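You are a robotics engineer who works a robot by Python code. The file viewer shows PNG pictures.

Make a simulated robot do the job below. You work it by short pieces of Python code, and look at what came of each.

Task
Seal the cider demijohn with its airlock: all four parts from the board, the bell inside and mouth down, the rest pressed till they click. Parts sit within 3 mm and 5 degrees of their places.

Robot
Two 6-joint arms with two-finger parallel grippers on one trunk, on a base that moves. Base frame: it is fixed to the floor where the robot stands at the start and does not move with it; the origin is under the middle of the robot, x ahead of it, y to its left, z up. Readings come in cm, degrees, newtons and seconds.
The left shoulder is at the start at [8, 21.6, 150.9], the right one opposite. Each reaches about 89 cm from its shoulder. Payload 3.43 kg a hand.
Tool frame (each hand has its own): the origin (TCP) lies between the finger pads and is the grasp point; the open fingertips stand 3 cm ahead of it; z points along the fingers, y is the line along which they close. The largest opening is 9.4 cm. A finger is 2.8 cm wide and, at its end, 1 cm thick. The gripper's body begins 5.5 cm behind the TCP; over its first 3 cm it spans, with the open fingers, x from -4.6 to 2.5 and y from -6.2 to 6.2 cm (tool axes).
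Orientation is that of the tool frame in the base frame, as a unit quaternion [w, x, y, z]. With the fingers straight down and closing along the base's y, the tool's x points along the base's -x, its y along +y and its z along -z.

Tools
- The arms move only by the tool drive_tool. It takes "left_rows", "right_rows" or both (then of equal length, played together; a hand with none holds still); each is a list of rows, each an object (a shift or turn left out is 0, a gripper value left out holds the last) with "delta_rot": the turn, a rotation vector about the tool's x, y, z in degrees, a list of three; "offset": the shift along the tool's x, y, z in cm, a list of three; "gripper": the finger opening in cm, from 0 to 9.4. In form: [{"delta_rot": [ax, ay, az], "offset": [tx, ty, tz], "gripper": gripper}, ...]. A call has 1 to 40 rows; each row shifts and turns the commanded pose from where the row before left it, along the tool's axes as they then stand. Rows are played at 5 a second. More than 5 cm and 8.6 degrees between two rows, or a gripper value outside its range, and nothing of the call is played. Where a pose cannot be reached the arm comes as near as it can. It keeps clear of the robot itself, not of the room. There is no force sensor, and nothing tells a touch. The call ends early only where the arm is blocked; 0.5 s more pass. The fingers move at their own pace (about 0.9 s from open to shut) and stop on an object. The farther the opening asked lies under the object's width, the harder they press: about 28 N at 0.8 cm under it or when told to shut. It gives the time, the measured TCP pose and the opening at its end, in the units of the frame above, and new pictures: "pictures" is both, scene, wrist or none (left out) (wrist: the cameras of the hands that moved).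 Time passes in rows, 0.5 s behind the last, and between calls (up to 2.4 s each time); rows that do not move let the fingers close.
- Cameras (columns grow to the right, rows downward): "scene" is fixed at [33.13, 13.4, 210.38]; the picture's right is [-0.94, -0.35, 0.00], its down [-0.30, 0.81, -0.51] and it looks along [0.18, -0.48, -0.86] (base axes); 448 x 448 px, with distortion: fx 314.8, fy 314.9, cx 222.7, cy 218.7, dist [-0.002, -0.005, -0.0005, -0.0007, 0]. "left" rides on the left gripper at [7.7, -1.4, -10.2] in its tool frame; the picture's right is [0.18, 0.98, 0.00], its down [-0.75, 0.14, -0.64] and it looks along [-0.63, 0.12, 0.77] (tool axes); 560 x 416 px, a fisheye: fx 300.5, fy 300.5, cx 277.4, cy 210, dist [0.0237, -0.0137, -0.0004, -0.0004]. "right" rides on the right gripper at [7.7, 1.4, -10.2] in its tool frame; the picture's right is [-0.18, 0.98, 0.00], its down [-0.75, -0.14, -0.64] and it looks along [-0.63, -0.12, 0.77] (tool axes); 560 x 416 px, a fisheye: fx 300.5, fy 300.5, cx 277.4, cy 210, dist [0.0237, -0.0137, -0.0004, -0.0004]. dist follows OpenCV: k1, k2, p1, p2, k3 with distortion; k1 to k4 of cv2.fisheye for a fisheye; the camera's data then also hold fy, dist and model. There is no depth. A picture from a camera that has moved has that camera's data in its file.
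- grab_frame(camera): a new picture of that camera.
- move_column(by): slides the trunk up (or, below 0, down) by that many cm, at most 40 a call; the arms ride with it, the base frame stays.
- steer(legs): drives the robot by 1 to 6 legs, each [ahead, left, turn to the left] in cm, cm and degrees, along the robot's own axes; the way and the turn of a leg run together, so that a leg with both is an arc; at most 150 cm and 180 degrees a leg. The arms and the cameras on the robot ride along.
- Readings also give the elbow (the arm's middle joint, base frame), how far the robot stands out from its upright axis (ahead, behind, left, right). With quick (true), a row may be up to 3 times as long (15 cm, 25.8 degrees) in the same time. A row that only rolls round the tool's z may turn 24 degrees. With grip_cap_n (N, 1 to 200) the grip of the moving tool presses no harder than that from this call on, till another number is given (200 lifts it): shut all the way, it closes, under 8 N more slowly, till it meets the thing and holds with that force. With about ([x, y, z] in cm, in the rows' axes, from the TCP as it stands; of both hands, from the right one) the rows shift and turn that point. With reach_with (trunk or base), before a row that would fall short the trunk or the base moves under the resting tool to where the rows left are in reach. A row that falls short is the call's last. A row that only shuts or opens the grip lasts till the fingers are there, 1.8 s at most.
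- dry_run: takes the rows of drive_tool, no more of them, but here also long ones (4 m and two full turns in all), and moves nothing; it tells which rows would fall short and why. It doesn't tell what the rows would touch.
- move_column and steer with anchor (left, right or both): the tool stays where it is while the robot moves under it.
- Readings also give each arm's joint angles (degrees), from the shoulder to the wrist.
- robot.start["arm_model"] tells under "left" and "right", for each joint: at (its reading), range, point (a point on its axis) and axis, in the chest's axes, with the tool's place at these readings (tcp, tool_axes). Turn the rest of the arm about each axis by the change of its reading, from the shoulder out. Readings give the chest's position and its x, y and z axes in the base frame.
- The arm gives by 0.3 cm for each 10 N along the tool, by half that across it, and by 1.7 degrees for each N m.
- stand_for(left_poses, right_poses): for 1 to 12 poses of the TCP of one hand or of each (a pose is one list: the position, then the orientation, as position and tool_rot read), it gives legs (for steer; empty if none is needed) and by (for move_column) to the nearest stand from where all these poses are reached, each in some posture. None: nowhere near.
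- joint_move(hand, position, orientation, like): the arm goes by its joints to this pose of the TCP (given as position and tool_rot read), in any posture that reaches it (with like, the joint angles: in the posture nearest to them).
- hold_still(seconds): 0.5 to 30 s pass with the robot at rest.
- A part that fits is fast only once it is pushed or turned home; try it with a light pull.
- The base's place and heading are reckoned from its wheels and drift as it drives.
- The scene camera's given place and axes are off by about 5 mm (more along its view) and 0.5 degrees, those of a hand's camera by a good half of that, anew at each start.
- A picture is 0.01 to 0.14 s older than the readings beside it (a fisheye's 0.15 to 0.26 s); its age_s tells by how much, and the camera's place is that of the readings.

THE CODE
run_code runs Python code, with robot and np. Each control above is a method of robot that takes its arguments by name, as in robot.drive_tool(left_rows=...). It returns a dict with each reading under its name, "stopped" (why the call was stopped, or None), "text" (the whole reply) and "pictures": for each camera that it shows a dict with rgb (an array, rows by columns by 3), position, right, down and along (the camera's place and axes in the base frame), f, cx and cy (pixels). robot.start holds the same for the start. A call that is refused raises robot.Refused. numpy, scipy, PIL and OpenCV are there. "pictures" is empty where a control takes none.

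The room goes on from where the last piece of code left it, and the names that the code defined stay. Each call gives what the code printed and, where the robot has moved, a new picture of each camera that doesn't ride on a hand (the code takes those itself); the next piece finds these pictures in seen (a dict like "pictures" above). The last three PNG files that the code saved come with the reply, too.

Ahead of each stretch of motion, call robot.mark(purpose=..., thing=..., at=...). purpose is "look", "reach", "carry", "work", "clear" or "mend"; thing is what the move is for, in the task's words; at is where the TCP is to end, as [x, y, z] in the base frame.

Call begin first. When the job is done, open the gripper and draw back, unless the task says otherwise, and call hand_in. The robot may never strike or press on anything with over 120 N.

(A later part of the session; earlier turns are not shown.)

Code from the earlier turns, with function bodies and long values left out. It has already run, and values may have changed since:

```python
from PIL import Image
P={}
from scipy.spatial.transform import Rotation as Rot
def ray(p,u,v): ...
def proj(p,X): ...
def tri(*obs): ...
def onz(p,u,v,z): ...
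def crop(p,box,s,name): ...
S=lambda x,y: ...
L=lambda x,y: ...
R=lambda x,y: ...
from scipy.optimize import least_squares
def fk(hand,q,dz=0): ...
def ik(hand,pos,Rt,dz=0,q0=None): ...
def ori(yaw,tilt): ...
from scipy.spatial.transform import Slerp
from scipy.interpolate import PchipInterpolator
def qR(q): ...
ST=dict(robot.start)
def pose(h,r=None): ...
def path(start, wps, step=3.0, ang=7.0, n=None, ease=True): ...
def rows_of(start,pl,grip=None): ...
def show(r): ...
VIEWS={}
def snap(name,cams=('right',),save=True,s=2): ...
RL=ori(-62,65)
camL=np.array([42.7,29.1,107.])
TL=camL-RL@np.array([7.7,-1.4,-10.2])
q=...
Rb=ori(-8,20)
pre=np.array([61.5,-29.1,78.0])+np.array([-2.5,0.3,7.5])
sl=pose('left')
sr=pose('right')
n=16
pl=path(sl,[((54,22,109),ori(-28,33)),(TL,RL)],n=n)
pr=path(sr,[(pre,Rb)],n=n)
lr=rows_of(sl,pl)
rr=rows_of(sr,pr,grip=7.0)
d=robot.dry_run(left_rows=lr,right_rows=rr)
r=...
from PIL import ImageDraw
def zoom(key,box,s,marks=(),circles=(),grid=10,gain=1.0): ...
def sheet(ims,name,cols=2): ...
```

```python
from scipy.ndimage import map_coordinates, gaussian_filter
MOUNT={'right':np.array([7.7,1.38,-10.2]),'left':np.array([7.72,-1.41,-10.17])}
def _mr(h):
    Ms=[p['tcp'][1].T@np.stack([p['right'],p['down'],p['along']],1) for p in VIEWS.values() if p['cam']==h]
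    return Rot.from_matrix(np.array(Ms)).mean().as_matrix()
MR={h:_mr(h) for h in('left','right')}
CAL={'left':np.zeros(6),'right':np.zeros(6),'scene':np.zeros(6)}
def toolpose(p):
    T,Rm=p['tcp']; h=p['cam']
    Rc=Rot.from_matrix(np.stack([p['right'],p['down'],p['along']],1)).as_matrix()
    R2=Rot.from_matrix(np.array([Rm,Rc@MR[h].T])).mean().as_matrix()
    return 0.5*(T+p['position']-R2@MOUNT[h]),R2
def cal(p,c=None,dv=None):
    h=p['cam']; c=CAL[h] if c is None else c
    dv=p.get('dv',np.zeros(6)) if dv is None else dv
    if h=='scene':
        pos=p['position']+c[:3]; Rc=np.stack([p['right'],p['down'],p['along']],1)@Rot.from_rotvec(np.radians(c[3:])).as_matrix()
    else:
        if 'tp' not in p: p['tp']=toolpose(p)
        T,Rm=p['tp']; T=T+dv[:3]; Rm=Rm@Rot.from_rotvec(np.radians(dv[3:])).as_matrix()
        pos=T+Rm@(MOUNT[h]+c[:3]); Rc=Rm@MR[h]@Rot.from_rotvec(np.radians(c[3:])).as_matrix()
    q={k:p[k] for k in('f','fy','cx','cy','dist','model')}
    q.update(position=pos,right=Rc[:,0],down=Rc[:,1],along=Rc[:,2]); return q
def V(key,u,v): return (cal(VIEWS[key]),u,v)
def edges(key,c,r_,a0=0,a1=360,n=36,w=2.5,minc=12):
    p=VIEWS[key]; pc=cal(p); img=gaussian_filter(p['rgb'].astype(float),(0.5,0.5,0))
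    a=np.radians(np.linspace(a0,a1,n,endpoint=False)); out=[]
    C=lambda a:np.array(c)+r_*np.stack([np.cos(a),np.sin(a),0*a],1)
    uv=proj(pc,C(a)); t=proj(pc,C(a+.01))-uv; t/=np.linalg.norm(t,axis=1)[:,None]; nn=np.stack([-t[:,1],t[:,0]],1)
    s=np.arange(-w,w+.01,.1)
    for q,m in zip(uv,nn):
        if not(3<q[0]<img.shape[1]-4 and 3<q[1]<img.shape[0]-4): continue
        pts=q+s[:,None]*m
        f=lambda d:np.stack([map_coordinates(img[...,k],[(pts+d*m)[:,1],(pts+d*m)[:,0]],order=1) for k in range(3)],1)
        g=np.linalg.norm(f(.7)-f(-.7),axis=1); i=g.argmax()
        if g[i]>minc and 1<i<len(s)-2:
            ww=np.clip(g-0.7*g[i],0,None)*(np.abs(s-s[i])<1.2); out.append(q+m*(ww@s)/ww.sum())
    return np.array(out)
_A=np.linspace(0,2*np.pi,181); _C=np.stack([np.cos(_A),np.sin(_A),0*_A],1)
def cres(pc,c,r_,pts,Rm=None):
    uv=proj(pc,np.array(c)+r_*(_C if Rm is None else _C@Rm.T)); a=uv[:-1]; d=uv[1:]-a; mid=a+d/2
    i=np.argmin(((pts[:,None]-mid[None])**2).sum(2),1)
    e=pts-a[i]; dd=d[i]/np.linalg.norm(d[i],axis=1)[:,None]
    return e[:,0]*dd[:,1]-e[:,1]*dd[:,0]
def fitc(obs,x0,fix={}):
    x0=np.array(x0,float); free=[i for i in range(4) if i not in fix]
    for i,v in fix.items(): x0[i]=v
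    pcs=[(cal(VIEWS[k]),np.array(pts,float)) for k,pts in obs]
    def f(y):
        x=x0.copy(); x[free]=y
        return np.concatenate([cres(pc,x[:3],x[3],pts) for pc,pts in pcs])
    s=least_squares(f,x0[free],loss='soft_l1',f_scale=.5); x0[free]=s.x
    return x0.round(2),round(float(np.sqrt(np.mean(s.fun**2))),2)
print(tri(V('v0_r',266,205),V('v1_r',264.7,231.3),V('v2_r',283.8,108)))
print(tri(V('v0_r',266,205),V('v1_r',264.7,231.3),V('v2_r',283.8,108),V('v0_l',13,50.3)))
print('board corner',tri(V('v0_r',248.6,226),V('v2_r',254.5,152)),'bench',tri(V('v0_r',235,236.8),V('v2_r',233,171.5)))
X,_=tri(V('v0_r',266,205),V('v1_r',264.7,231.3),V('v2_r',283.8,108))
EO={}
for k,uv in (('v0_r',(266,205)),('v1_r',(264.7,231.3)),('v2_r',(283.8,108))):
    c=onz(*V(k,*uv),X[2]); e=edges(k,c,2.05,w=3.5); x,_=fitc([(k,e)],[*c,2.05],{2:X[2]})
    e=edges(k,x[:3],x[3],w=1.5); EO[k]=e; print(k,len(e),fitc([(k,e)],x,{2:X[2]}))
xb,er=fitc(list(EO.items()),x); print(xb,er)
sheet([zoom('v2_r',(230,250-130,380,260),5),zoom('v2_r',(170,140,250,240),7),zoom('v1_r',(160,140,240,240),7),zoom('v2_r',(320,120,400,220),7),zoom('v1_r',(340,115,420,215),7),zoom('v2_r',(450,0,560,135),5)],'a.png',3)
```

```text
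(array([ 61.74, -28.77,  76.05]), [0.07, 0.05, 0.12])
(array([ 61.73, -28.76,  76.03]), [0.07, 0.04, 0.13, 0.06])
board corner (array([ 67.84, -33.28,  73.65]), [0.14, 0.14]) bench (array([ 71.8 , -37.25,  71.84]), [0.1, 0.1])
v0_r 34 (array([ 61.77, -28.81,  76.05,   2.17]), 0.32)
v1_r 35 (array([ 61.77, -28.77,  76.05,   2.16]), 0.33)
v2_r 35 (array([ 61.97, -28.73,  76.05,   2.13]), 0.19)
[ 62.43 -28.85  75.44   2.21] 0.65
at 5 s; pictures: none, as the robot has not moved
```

View /workdir/runs/start0/a.png

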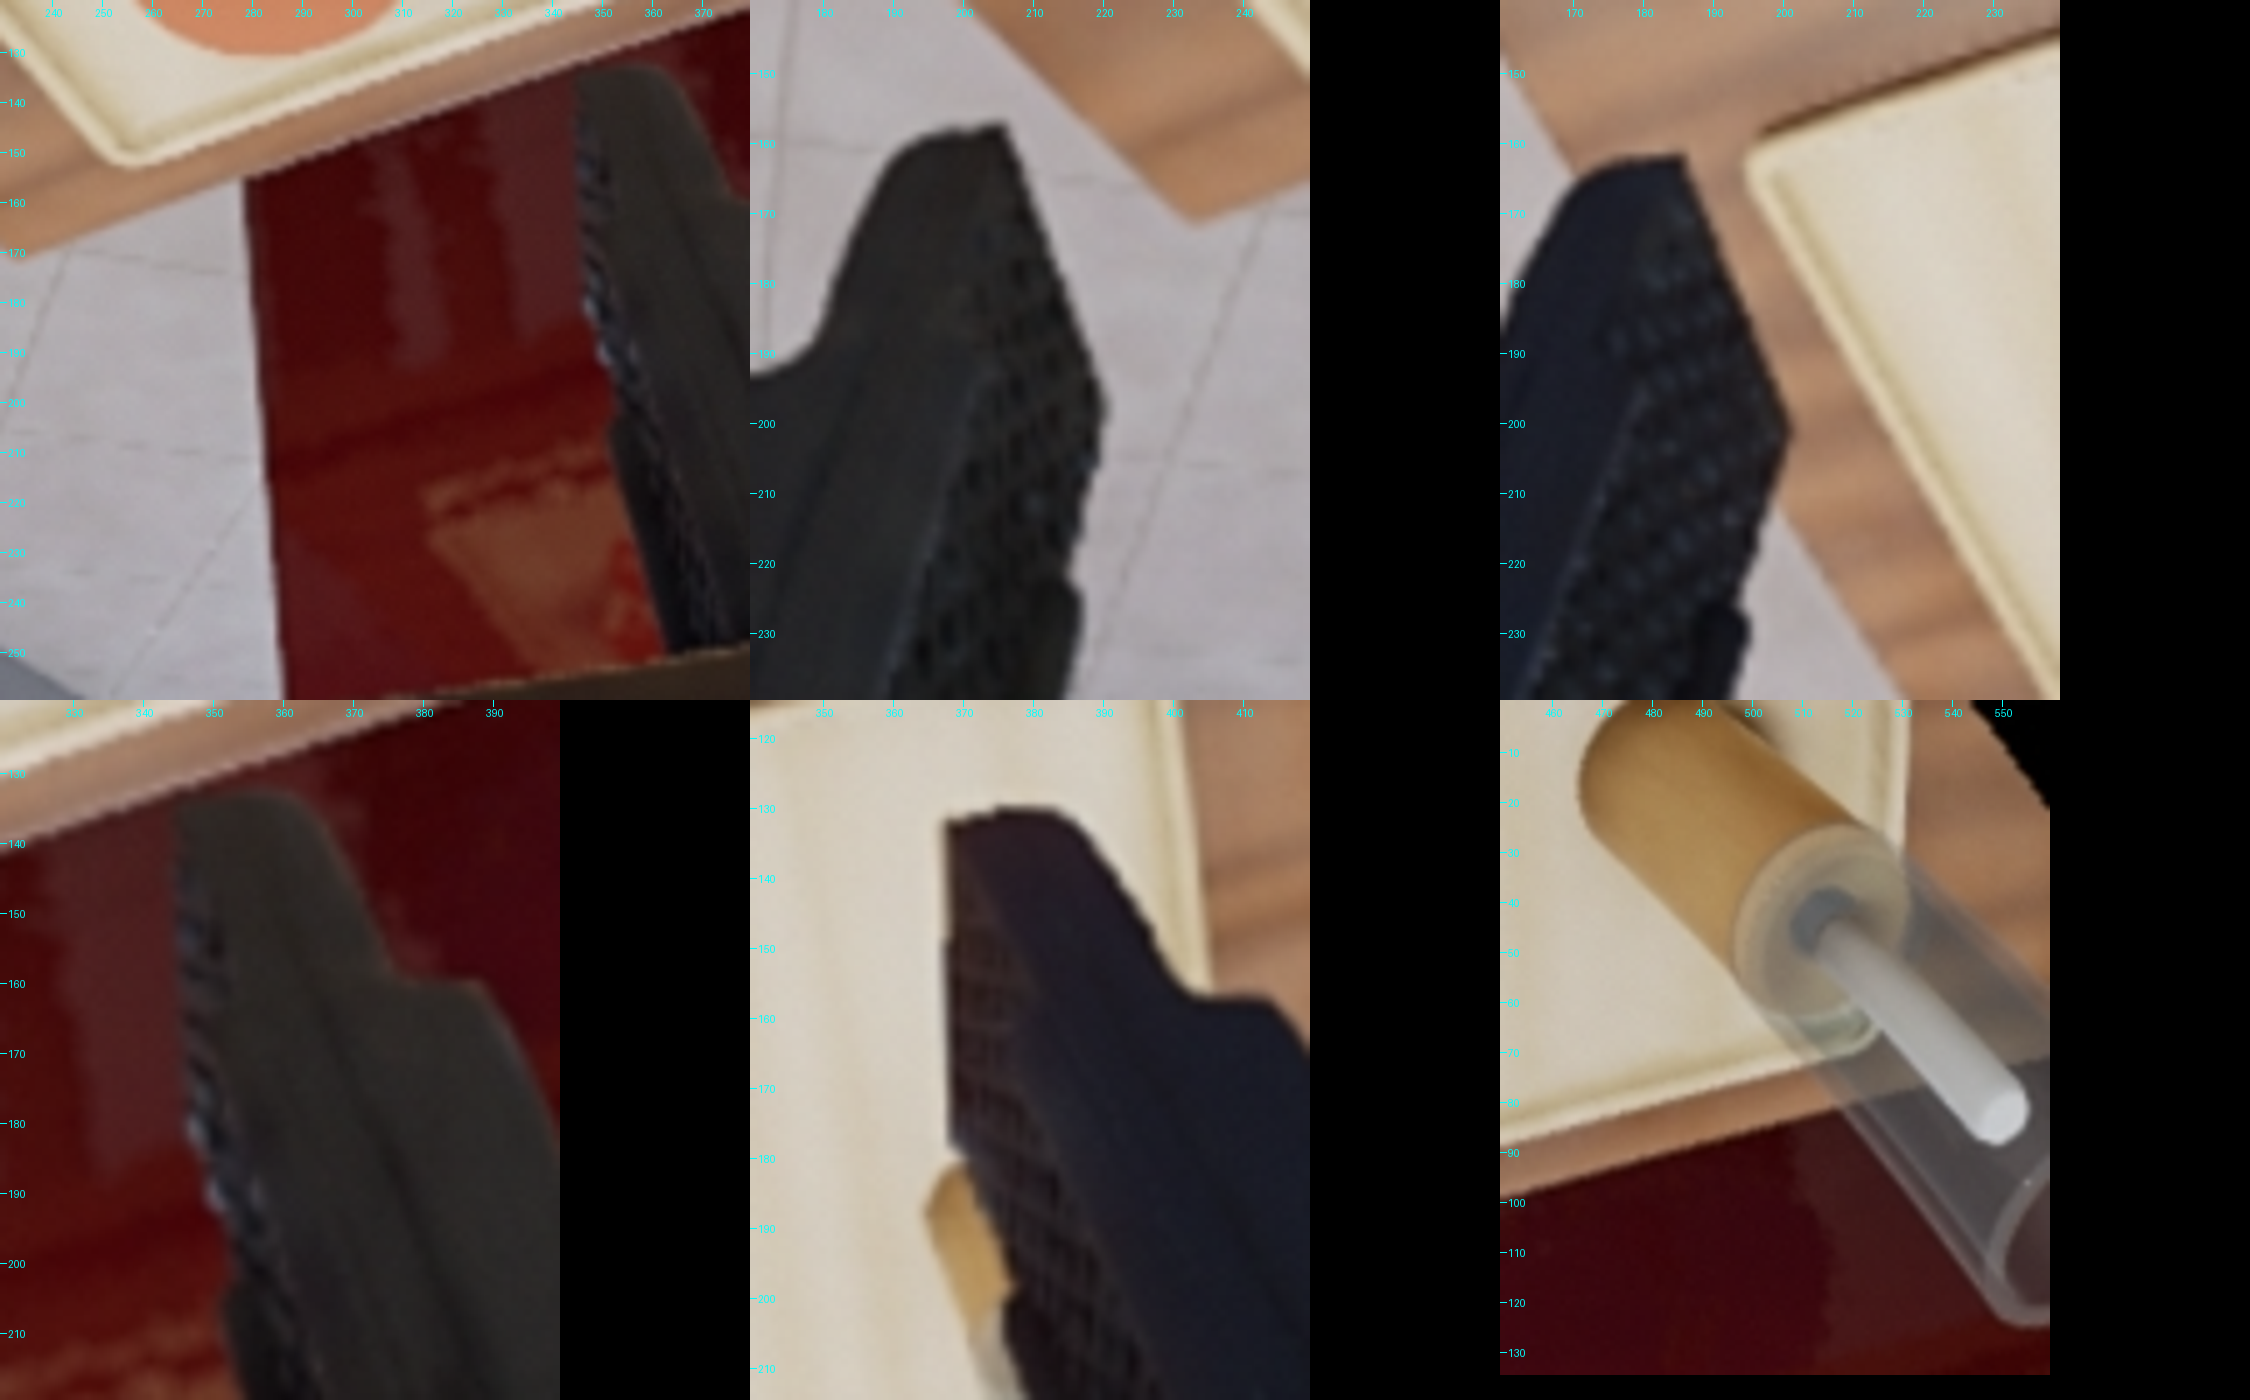

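```python
PTS={'corner1':[('v0_r',248.6,226.3),('v2_r',254.5,152.3),('v0_l',11,79.3),('v0_s',188.9,264.1)],
     'bench1':[('v0_r',235,236.8),('v2_r',233,171.8),('v0_l',5.7,91.7),('v0_s',185.8,256.1)],
     'corner2':[('v0_r',203.7,141.2),('v1_r',194.8,162.5),('v0_s',228.3,271.3)],
     'hole':[('v0_r',266,205),('v1_r',264.7,231.3),('v2_r',283.8,108),('v0_l',13,50.3),('v0_s',197.7,275.7)],
     'tube':[('v2_r',549.8,82),('v0_l',61.7,33.7),('v1_l',36.4,43.2)]}
CIR={'bung':dict(x=np.array([62,-28.8,75.9,2.15]),obs=dict(EO))}
# cap circle
xc=tri(V('v0_r',283,155.6),V('v1_r',283.4,178.1),V('v0_l',33.5,8))[0]; print('cap',xc)
ob={}
for k,uv in (('v0_r',(283,155.6)),('v1_r',(283.4,178.1))):
    c=onz(*V(k,*uv),xc[2]); e=edges(k,c,2.0,w=2); x,_=fitc([(k,e)],[*c,2.0],{2:xc[2]}); ob[k]=edges(k,x[:3],x[3],w=1.3); print(k,fitc([(k,ob[k])],x,{2:xc[2]}))
CIR['cap']=dict(x=x,obs=ob)
TIPS=[('right',9.4,1,-1,186.2,161.6),('right',9.4,-1,-1,201.2,201.2),('right',9.4,1,1,367.2,131.6),('right',9.4,-1,1,368,178),
      ('right',7.0,1,-1,206,157),('right',7.0,-1,-1,220.7,197.5),('right',7.0,1,1,344.7,133.6),('right',7.0,-1,1,346.3,182),
      ('left',9.42,1,-1,182.3,128),('left',9.42,1,1,368.5,159.5),('left',9.42,-1,1,353.5,198.5)]
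TIP=np.array([1.2,0,3.0])
def toolcam(h,c=None):
    c=CAL[h] if c is None else c; p=VIEWS['v0_'+h[0]]
    Rc=MR[h]@Rot.from_rotvec(np.radians(c[3:])).as_matrix()
    q={k:p[k] for k in('f','fy','cx','cy','dist','model')}
    q.update(position=MOUNT[h]+c[:3],right=Rc[:,0],down=Rc[:,1],along=Rc[:,2]); return q
XP={}
def BA(verbose=True):
    global TIP
    keys=sorted({o[0] for v in PTS.values() for o in v}|{k for c in CIR.values() for k in c['obs']})
    hk=[k for k in keys if VIEWS[k]['cam']!='scene']
    x0=np.concatenate([CAL['left'],CAL['right'],CAL['scene'],TIP]+[VIEWS[k].get('dv',np.zeros(6)) for k in hk]+[tri(*[V(*o) for o in v])[0] for v in PTS.values()]+[c['x'] for c in CIR.values()])
    def un(x):
        C={'left':x[:6],'right':x[6:12],'scene':x[12:18]}; tip=x[18:21]; i=21
        dv={k:x[i+6*j:i+6*j+6] for j,k in enumerate(hk)}; i+=6*len(hk)
        X={k:x[i+3*j:i+3*j+3] for j,k in enumerate(PTS)}; i+=3*len(PTS)
        Cc={k:x[i+4*j:i+4*j+4] for j,k in enumerate(CIR)}
        return C,tip,dv,X,Cc
    def f(x,pr=False):
        C,tip,dv,X,Cc=un(x); res=[]
        pcs={k:cal(VIEWS[k],C[VIEWS[k]['cam']],dv.get(k)) for k in keys}
        for h in('left','right'): res+= [C[h][:3]/.25,C[h][3:]/.3]
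        res+=[C['scene'][:3]/.6,C['scene'][3:]/.5,(tip-[1.2,0,3])/[.3,.04,.08]]
        for k in hk: res+=[dv[k][:3]/.07,dv[k][3:]/.07]
        for n,v in PTS.items():
            e=np.array([proj(pcs[k],X[n])[0]-[u,w] for k,u,w in v]); res.append(e.ravel()/.6)
            if pr: print(n,X[n].round(2),e.round(1).tolist())
        for n,c in CIR.items():
            es=[]
            for k,pts in c['obs'].items():
                e=cres(pcs[k],Cc[n][:3],Cc[n][3],np.array(pts,float)); res.append(e/(.5*max(1,np.sqrt(len(e)/8)))); es.append(round(float(np.sqrt(np.mean(e**2))),2))
            if pr: print(n,Cc[n].round(2),es)
        e=np.array([proj(toolcam(h,C[h]),[sx*tip[0],sy*(o/2+tip[1]),tip[2]])[0]-[u,w] for h,o,sx,sy,u,w in TIPS]); res.append(e.ravel()/.8)
        if pr: print('tips',tip.round(2),e.round(1).tolist())
        return np.concatenate(res)
    s=least_squares(f,x0,loss='soft_l1',f_scale=2.)
    C,tip,dv,X,Cc=un(s.x); CAL.update(C); TIP=tip; XP.update(X)
    for k in hk: VIEWS[k]['dv']=dv[k]
    for n in CIR: CIR[n]['x']=Cc[n]
    if verbose:
        f(s.x,True); print({k:v.round(2).tolist() for k,v in C.items()}); print({k:v[:3].round(2).tolist() for k,v in dv.items()})
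BA()
```

```text
cap [ 54.49 -24.72  73.8 ]
v0_r (array([ 54.53, -24.78,  73.8 ,   2.08]), 0.43)
v1_r (array([ 54.68, -24.78,  73.8 ,   2.  ]), 0.25)
corner1 [ 68.38 -33.36  72.84] [[0.3, 0.0], [-0.2, 0.1], [0.1, -0.1], [-0.1, -0.1]]
bench1 [ 71.56 -37.05  71.81] [[-0.0, -0.1], [0.1, 0.0], [0.1, 0.0], [0.2, -0.2]]
corner2 [ 49.79 -35.88  73.38] [[0.0, 0.1], [-0.2, -0.0], [-0.2, 0.5]]
hole [ 61.66 -28.65  75.74] [[0.0, -0.1], [0.0, 0.2], [0.0, -0.1], [-0.1, 0.2], [0.1, -0.1]]
tube [ 58.79 -11.94  80.9 ] [[0.0, 0.0], [-0.3, 0.1], [0.3, -0.2]]
bung [ 62.12 -28.74  75.32   2.22] [0.33, 0.33, 0.19]
cap [ 54.18 -24.61  73.98   2.02] [0.52, 0.34]
tips [1.35 0.   2.98] [[-1.2, -0.4], [0.1, -0.0], [0.4, 0.5], [0.2, -0.9], [0.3, 0.0], [0.3, 0.6], [-0.7, 1.4], [0.3, -2.0], [0.3, -0.2], [0.7, -0.8], [-1.1, 1.0]]
{'left': [0.13, 0.14, 0.13, -0.05, 0.07, 0.08], 'right': [0.39, 0.03, -0.04, -0.02, 0.21, -0.33], 'scene': [0.1, 0.18, -0.07, -0.26, -0.22, 0.27]}
{'v0_l': [0.02, -0.02, 0.02], 'v0_r': [0.05, 0.02, 0.01], 'v1_l': [-0.01, 0.02, -0.02], 'v1_r': [-0.03, 0.0, -0.0], 'v2_r': [-0.02, -0.02, -0.0]}
at 5 s; pictures: none, as the robot has not moved
```

```python
CIR.clear(); BA()
xb,er=fitc([('v2_r',EO['v2_r'])],[61.8,-28.7,75.85,2.15],{2:75.85}); print(xb,er)
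def zat(key,u,v,c,r_):
    # height at which the ray meets the near wall of an upright cylinder
    o,d=ray(*V(key,u,v)); e=o[:2]-np.array(c[:2]); A=d[:2]@d[:2];B=2*e@d[:2];C=e@e-r_**2
    t=(-B-np.sqrt(max(B*B-4*A*C,0)))/(2*A); return round(o[2]+t*d[2],2)
def sect(key,u,v,c):
    # where the ray passes the upright axis c: signed side offset and height
    o,d=ray(*V(key,u,v)); t=((np.array(c[:2])-o[:2])@d[:2])/(d[:2]@d[:2]); q=o+t*d
    n=np.array([-d[1],d[0]])/np.hypot(d[0],d[1]); return round(float((q[:2]-c[:2])@n),2),round(float(q[2]),2)
print('flange low',zat('v2_r',284,74.2,xb,xb[3]),zat('v1_r',265,216.5,xb,xb[3]))
for r_ in (1.4,1.5,1.6): print('plug low',r_,zat('v2_r',284,68,xb,r_),zat('v1_r',265,210.5,xb,r_),zat('v0_r',266.5,187.5,xb,r_))
cs=[(xb[:3],xb[3]),(xb[:3]-[0,0,1.0],xb[3]),([xb[0],xb[1],72.8],1.5)]
sheet([zoom('v2_r',(245,55,325,140),7,circles=cs,gain=1.5),zoom('v1_r',(240,200,290,250),11,circles=cs),zoom('v0_l',(0,30,40,70),14,circles=cs),zoom('v1_r',(260,150,310,200),11)],'a.png')
sheet([zoom('v0_l',(50,0,150,70),9),zoom('v0_s',(150,335,205,395),10,grid=5),zoom('v2_l',(220,70,300,115),11,gain=1.3,grid=5),zoom('v1_l',(10,0,110,90),7)],'b.png')
```

```text
corner1 [ 68.34 -33.34  72.87] [[0.3, 0.1], [-0.2, 0.0], [0.1, -0.2], [-0.1, -0.1]]
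bench1 [ 71.51 -37.03  71.84] [[0.0, -0.0], [0.0, 0.0], [0.1, -0.0], [0.2, -0.2]]
corner2 [ 49.68 -35.81  73.59] [[0.0, 0.2], [-0.2, -0.1], [-0.1, 0.5]]
hole [ 61.62 -28.64  75.78] [[0.0, 0.0], [0.1, 0.0], [-0.0, -0.1], [-0.2, 0.2], [0.0, -0.1]]
tube [ 58.77 -11.95  80.91] [[0.0, -0.0], [-0.3, 0.2], [0.3, -0.2]]
tips [1.35 0.   2.98] [[-1.1, -0.4], [0.1, -0.0], [0.4, 0.5], [0.2, -0.9], [0.3, 0.0], [0.3, 0.6], [-0.7, 1.4], [0.3, -2.0], [0.3, -0.2], [0.7, -0.8], [-1.1, 1.0]]
{'left': [0.13, 0.14, 0.12, -0.03, 0.05, 0.09], 'right': [0.39, 0.04, -0.05, -0.0, 0.2, -0.35], 'scene': [0.09, 0.19, -0.06, -0.26, -0.21, 0.27]}
{'v0_l': [0.02, -0.02, 0.02], 'v0_r': [0.03, 0.02, 0.01], 'v1_l': [-0.01, 0.02, -0.02], 'v1_r': [-0.01, -0.01, 0.0], 'v2_r': [-0.02, -0.02, -0.01]}
[ 61.67 -28.64  75.85   2.14] 0.19
flange low 74.65 74.88
plug low 1.4 72.67 72.66 72.83
plug low 1.5 72.83 72.78 72.97
plug low 1.6 72.99 72.9 73.11
at 5 s; pictures: a.png, b.png
```

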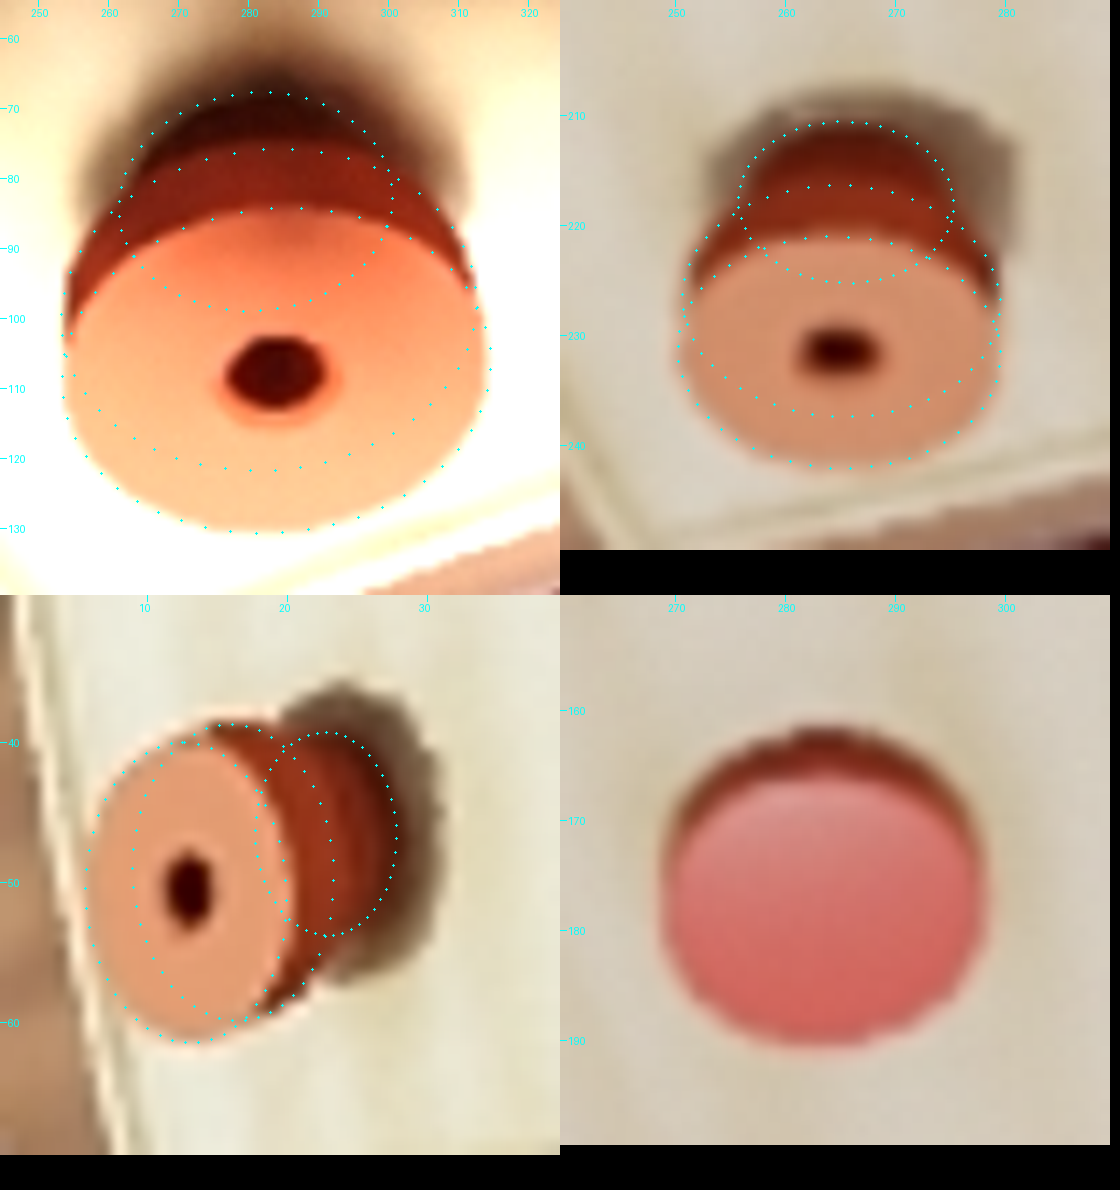

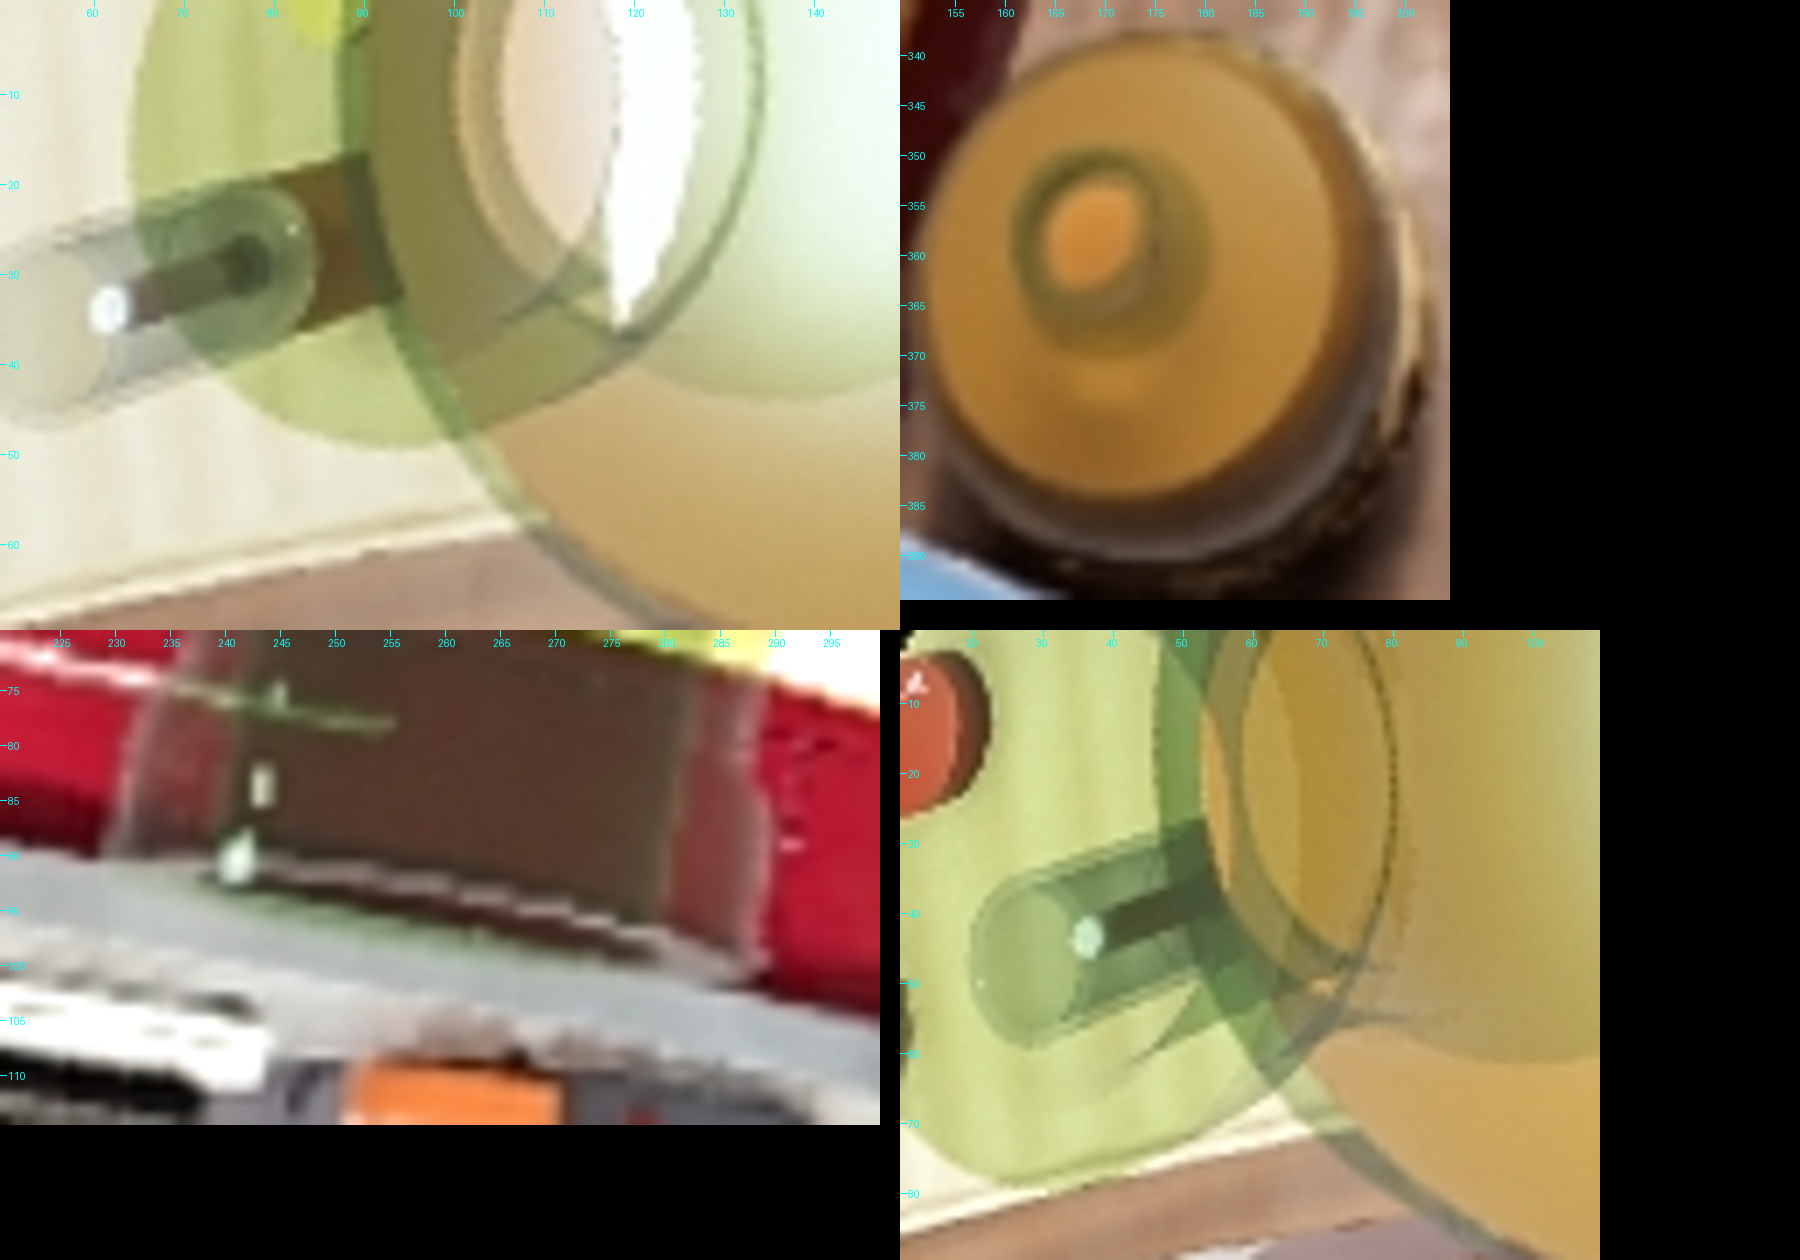

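```python
print(tri(V('v2_l',258.7,95.3),V('v0_s',168.3,357.5)))
xn,er=fitc([('v0_l',[(64,15),(65.5,26),(70,35.5),(80,45.3),(94,49.3)]),('v1_l',[(15,73),(28,78.5),(45,74)]),('v2_l',[(229,90),(288.3,100.7)]),('v0_s',[(160.5,358),(169,349.5)])],[54.4,7,104.3,2.35]); print(xn,er)
cs=[(xn[:3],xn[3]),(xn[:3],1.6)]
sheet([zoom('v0_l',(50,0,150,70),7,circles=cs),zoom('v0_s',(150,335,205,395),8,grid=5,circles=cs),zoom('v2_l',(220,70,300,115),8,gain=1.3,grid=5,circles=cs),zoom('v1_l',(0,0,110,90),6,circles=cs)],'b.png')
```

```text
(array([ 53.92,   8.12, 103.98]), [0.02, 0.02])
[ 53.94   8.49 104.17   2.43] 0.89
at 5 s; pictures: b.png
```

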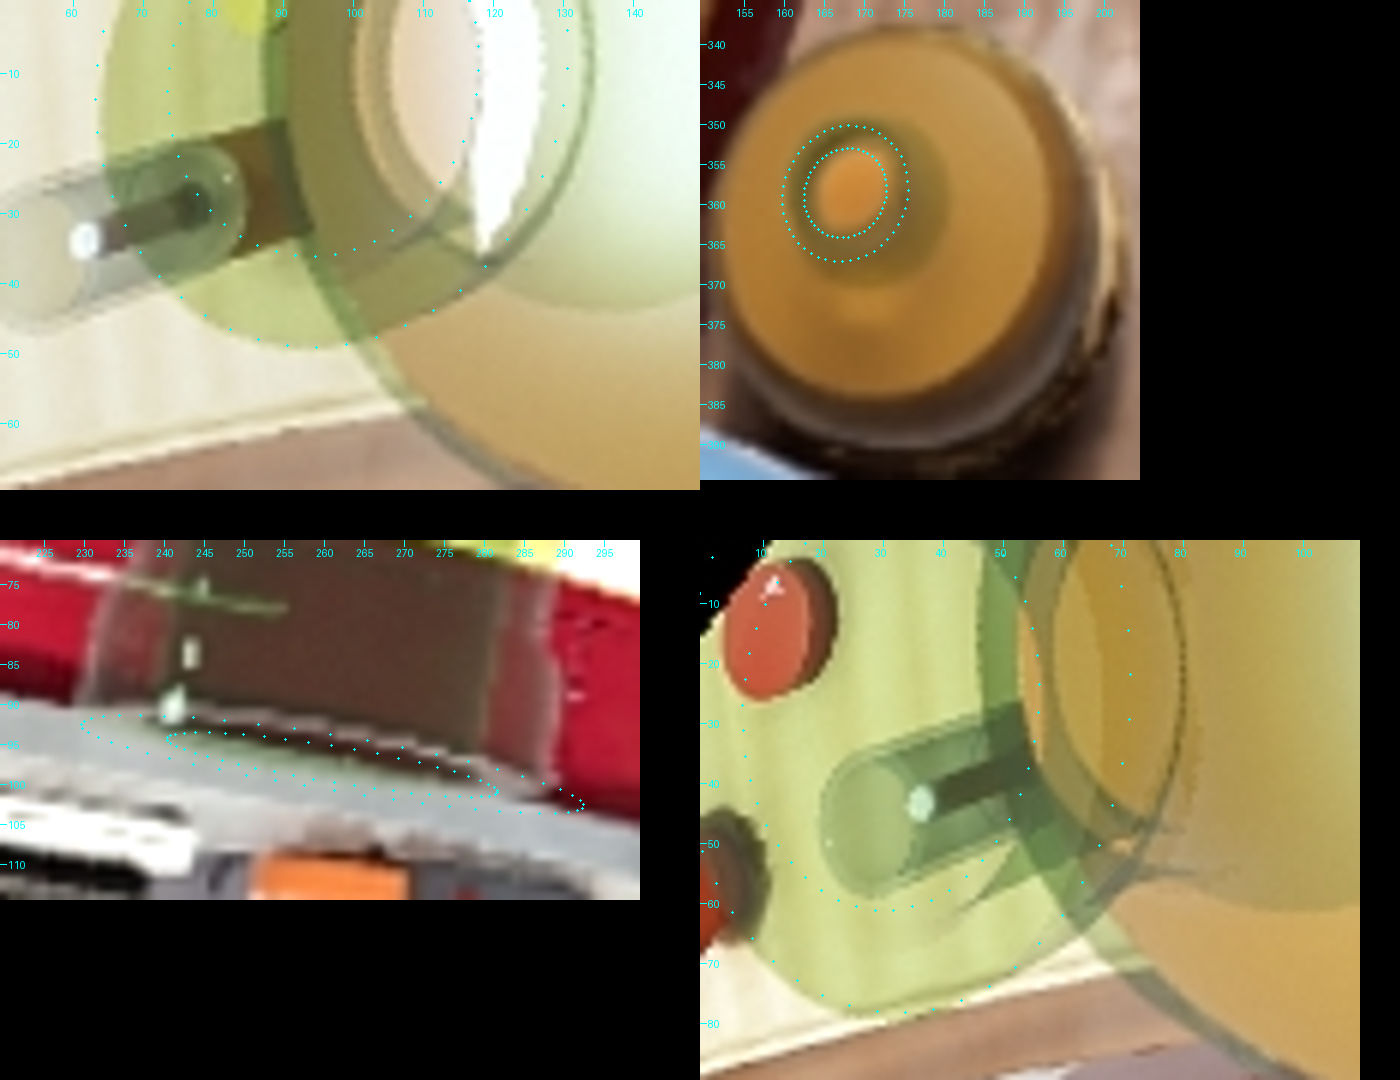

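```python
CMD={'right':(pre.copy(),Rb.copy())}
def go(wps,h='right',grip=None,extra=[],step=3.0,ang=7.0,n=None,ease=True,dry=True,**kw):
    s=CMD[h]; pl=path(s,wps,step,ang,n,ease)
    g=grip(len(pl)) if callable(grip) else grip
    rows=rows_of(s,pl,g)+extra
    if dry:
        d=robot.dry_run(**{h+'_rows':rows})
        if 'every row' not in d['text']: print('DRY',d['text']); return None
    r=robot.drive_tool(**{h+'_rows':rows},**kw); show(r)
    CMD[h]=(np.array(wps[-1][0],float),wps[-1][1]); print('rows',len(rows),'err',(pose(h)[0]-CMD[h][0]).round(2),np.degrees(Rot.from_matrix(CMD[h][1].T@pose(h)[1]).as_rotvec()).round(2))
    return r
def hv(yaw): return np.array([np.cos(np.radians(yaw)),np.sin(np.radians(yaw)),0])
def grasp(cxy,zlow,yaw,tilt,dc=0.8):
    # TCP so that the pads' lower corner is at height zlow and dc short of the upright axis cxy
    Rm=ori(yaw,tilt); corner=np.array([cxy[0],cxy[1],zlow])-dc*hv(yaw)
    return corner-Rm@np.array([1.35,0,3]),Rm
snap('v2',('right',),save=False) if False else None
CMD['right']=(VIEWS['v2_r']['tp'][0].copy(),VIEWS['v2_r']['tp'][1].copy()); print(CMD['right'][0],pre)
Gb=grasp(xb,74.8,-8,16,0.85); print(Gb[0],ik('right',*Gb,-6))
r=go([(Gb[0]+[-0.5,0,2.8],Gb[1]),Gb],step=2.0)
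snap('v3',('right',))
zoom('v3_r',(190,90,380,240),6,circles=[(xb[:3],xb[3]),([xb[0],xb[1],72.8],1.45)],gain=1.4).save('a.png')
```

```text
[ 58.89626227 -28.79770726  85.23947598] [ 59.  -28.8  85.5]
[ 61.29448166 -28.58722434  78.05589552] (array([  7.6,  30.5,   0. ,  32.3,  -0.2, -46.7,   0.5]), 0.0)
t 6.4 stopped None
left [ 49.38  18.91 109.79] yaw -61.8 tilt 65.2 roll 0.1 open 9.42 [22.5, 2.2, 0.0, 111.7, 64.9, -95.2, -65.9]
right [ 61.24 -28.3   78.99] yaw -8.0 tilt 16.2 roll 0.9 open 7.06 [7.6, 29.2, 0.0, 36.4, 1.0, -49.7, 0.1]
chest [-0.49, 0.29, 144.79]
rows 5 err [-0.05  0.29  0.93] [-0.87 -0.18  0.23]
at 6 s; pictures: scene, v3_r.png, a.png
```

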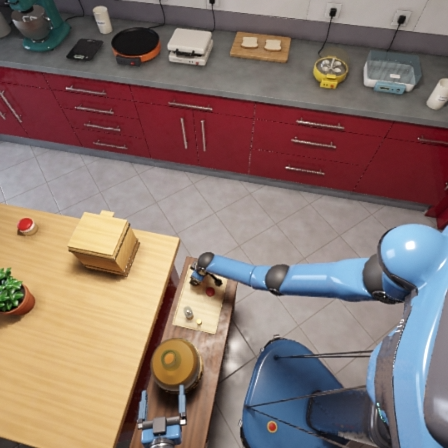

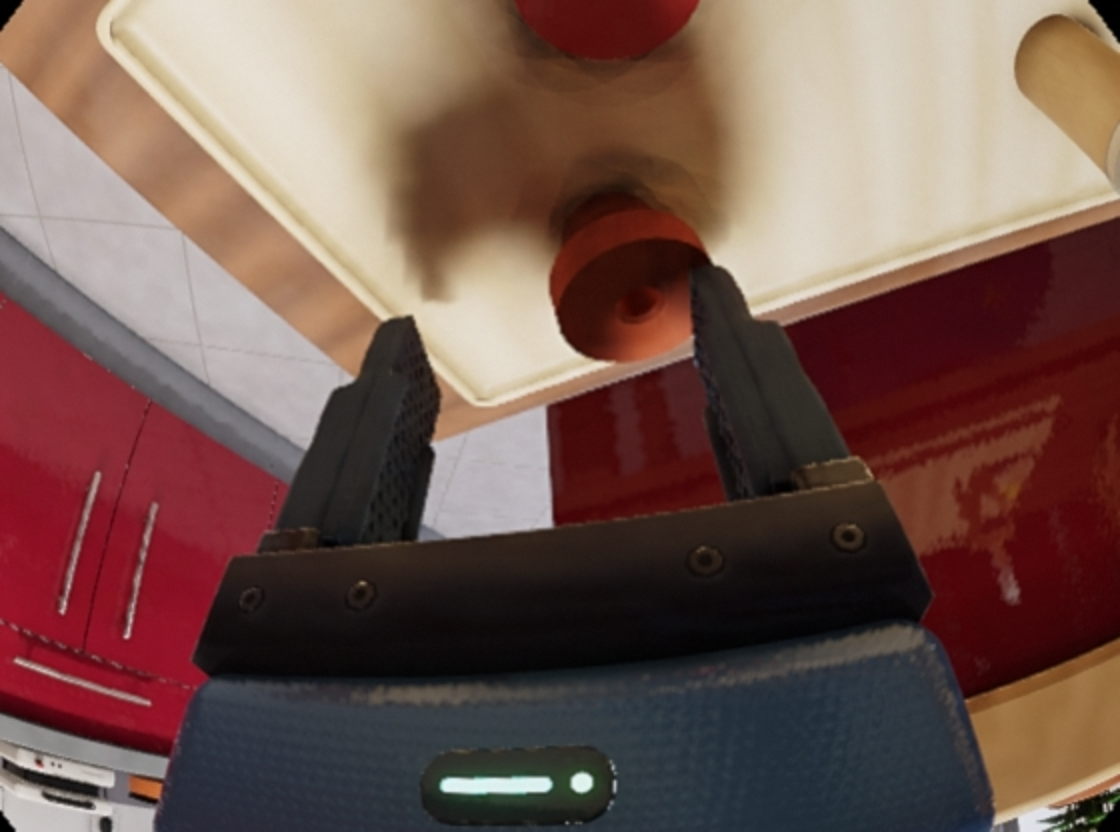

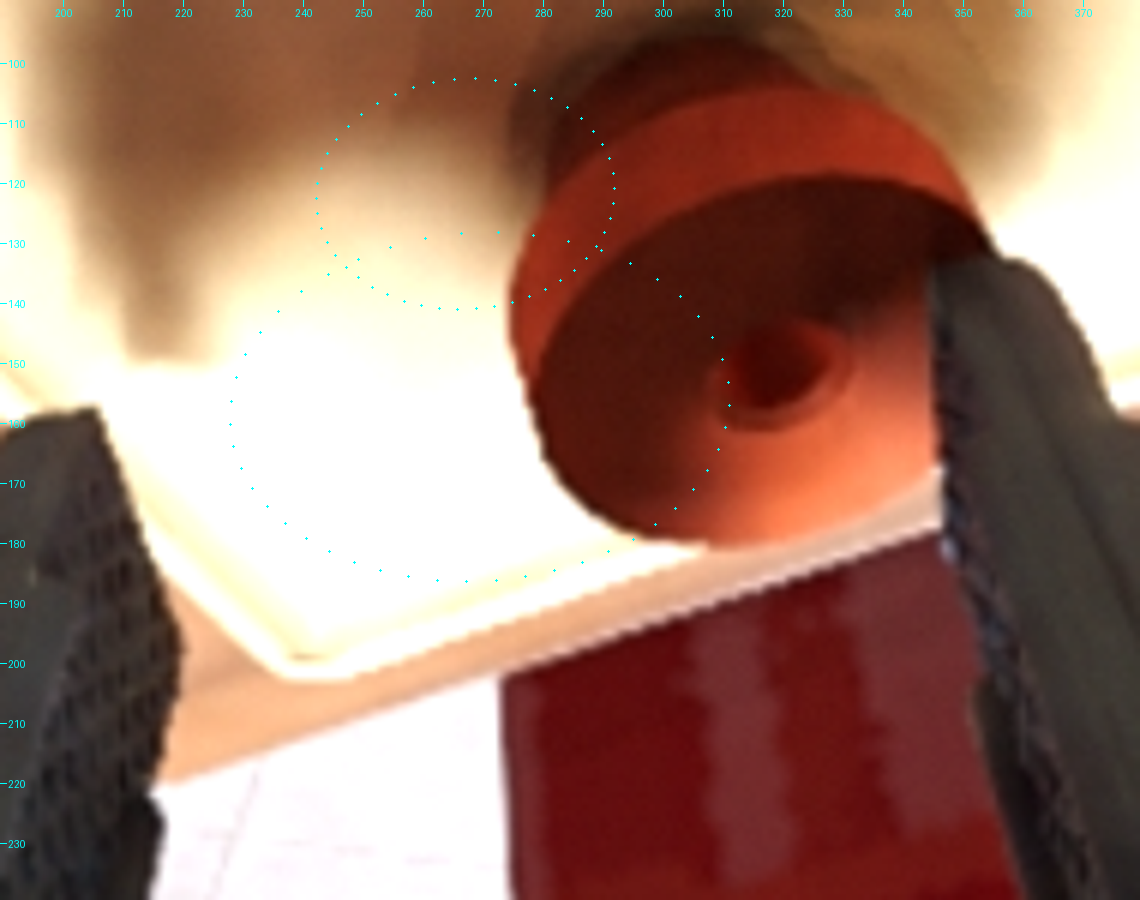

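```python
print(r['text'])
p=VIEWS['v3_r']; print(p['position'],p['age_s'],p['tp'])
for n in XP: print(n,proj(cal(p),XP[n]))
snap('v3b',('right','left','scene'),save=False)
sheet([zoom('v3b_r',(0,0,560,300),2.4,marks=list(XP.values()),circles=[(xb[:3],xb[3]),([54.3,-24.65,73.9],2.0)],grid=50)],'a.png')
sheet([zoom('v3b_s',(170,245,240,315),9),zoom('v0_s',(170,245,240,315),9)],'b.png')
zoom('v3b_l',(100,0,300,140),6).save('c.png')
```

```text
t: 6.4
left_position: [49.38, 18.91, 109.79]
left_tool_rot: [0.463, 0.433, 0.723, -0.276]
left_opening: 9.42
left_joint angles: [22.5, 2.2, 0.0, 111.7, 64.9, -95.2, -65.9]
left_elbow: [12.66, 23.58, 108.74]
right_position: [61.24, -28.3, 78.99]
right_tool_rot: [0.141, 0.07, 0.988, -0.002]
right_opening: 7.06
right_joint angles: [7.6, 29.2, 0.0, 36.4, 1.0, -49.7, 0.1]
right_elbow: [28.61, -24.16, 115.24]
right joints allow a turn about the tool's z of: [170.0, -170.0]
trunk travel left (down, up): [-78.0, 6.0]
robot x, y, heading: [0.16, 0.07, 0.1]
stands out: [64.2, 33.2, 41.5, 33.5]
chest position: [-0.49, 0.29, 144.79]
chest axes: [[1.0, 0.0001, 0.0035], [-0.0001, 1.0, -0.0016], [-0.0035, 0.0016, 1.0]]
[ 51.35 -25.55  86.68] 0.234 (array([ 61.27618811, -28.26168429,  78.99968513]), array([[-0.95035062,  0.13950833,  0.27815666],
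       [ 0.13842081,  0.99009115, -0.02364731],
       [-0.27869944,  0.01602943, -0.96024459]]))
corner1 [[238.6689683  203.80659352]]
bench1 [[216.25177606 222.47659695]]
corner2 [[36.40804084 11.88346861]]
hole [[269.14291043 158.64224062]]
tube [[620.36303322 126.27613899]]
at 7 s; pictures: a.png, b.png, c.png
```

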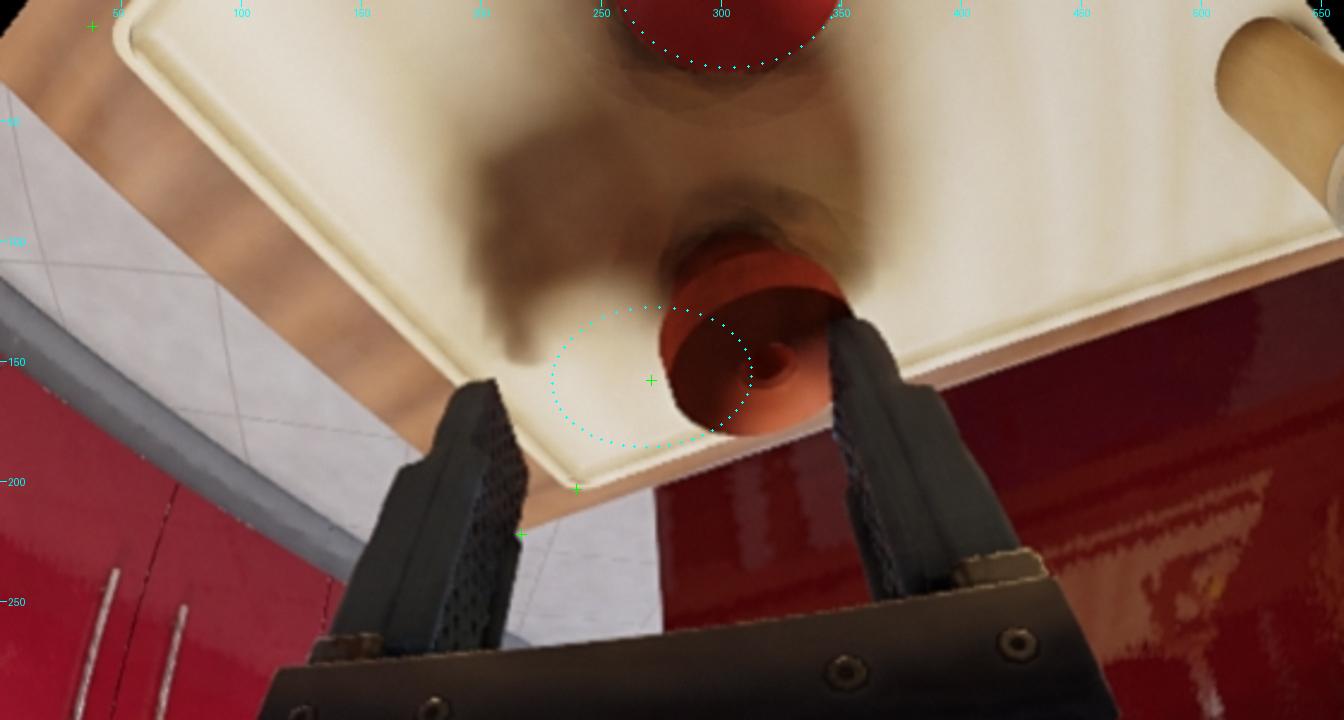

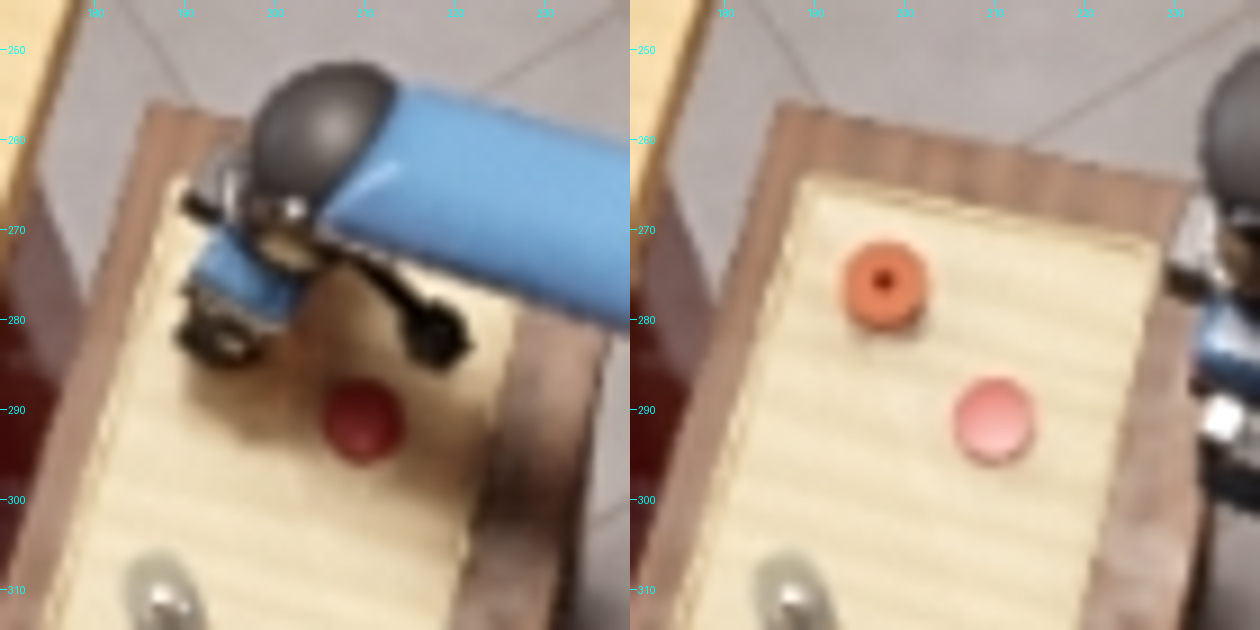

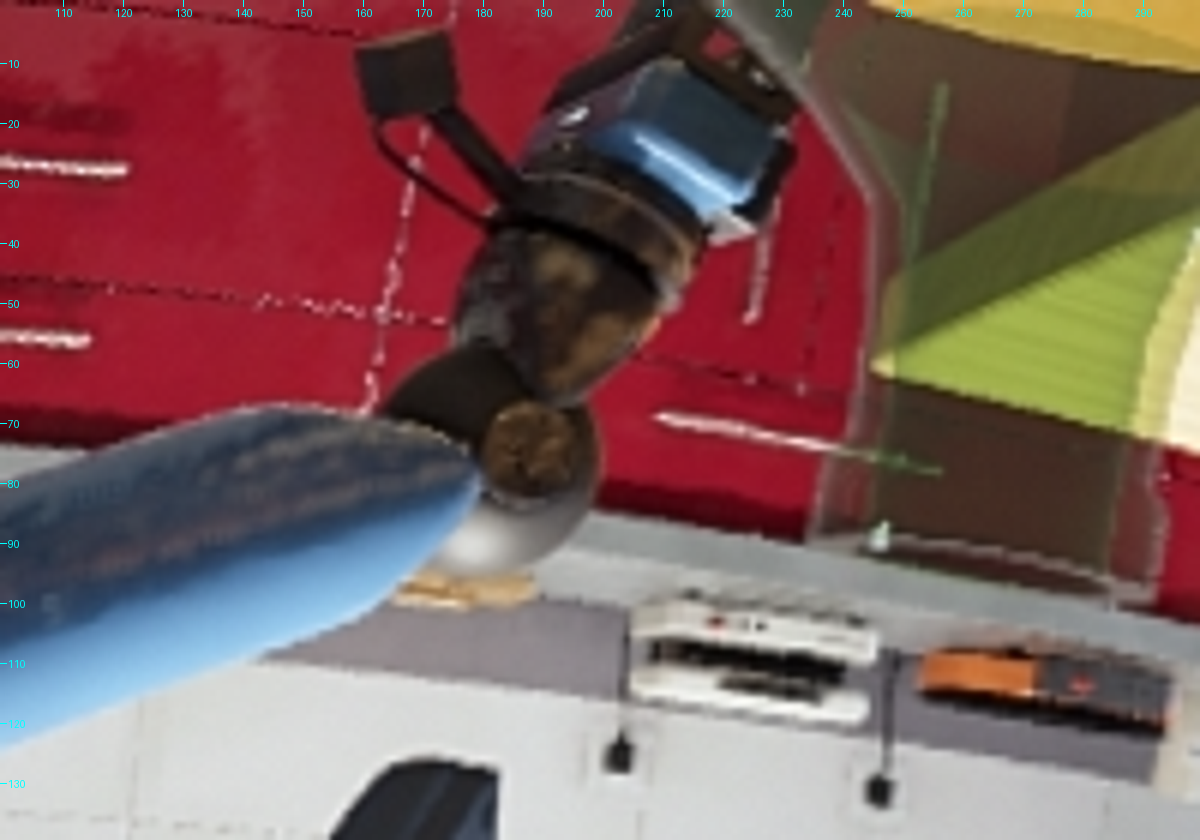

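```python
robot.mark(purpose='mend',thing='bung',at=[61.3,-28.6,81.0])
r=go([(CMD['right'][0]+[0,0,3.0],CMD['right'][1])],n=5)
snap('v4',('right',))
zoom('v4_r',(230,50,380,180),7,circles=[(xb[:3],xb[3])],gain=1.3).save('a.png')
```

```text
t 8.0 stopped None
left [ 49.65  18.76 109.61] yaw -62.1 tilt 65.2 roll -0.1 open 9.42 [22.5, 2.2, 0.0, 111.7, 65.1, -95.1, -66.0]
right [ 61.22 -28.78  81.26] yaw -8.3 tilt 15.9 roll -0.3 open 7.01 [7.4, 25.0, 0.0, 48.5, -0.6, -57.6, 1.1]
chest [-0.05, -0.04, 144.83]
rows 5 err [-0.07 -0.19  0.2 ] [0.41 0.07 0.16]
at 8 s; pictures: scene, v4_r.png, a.png
```

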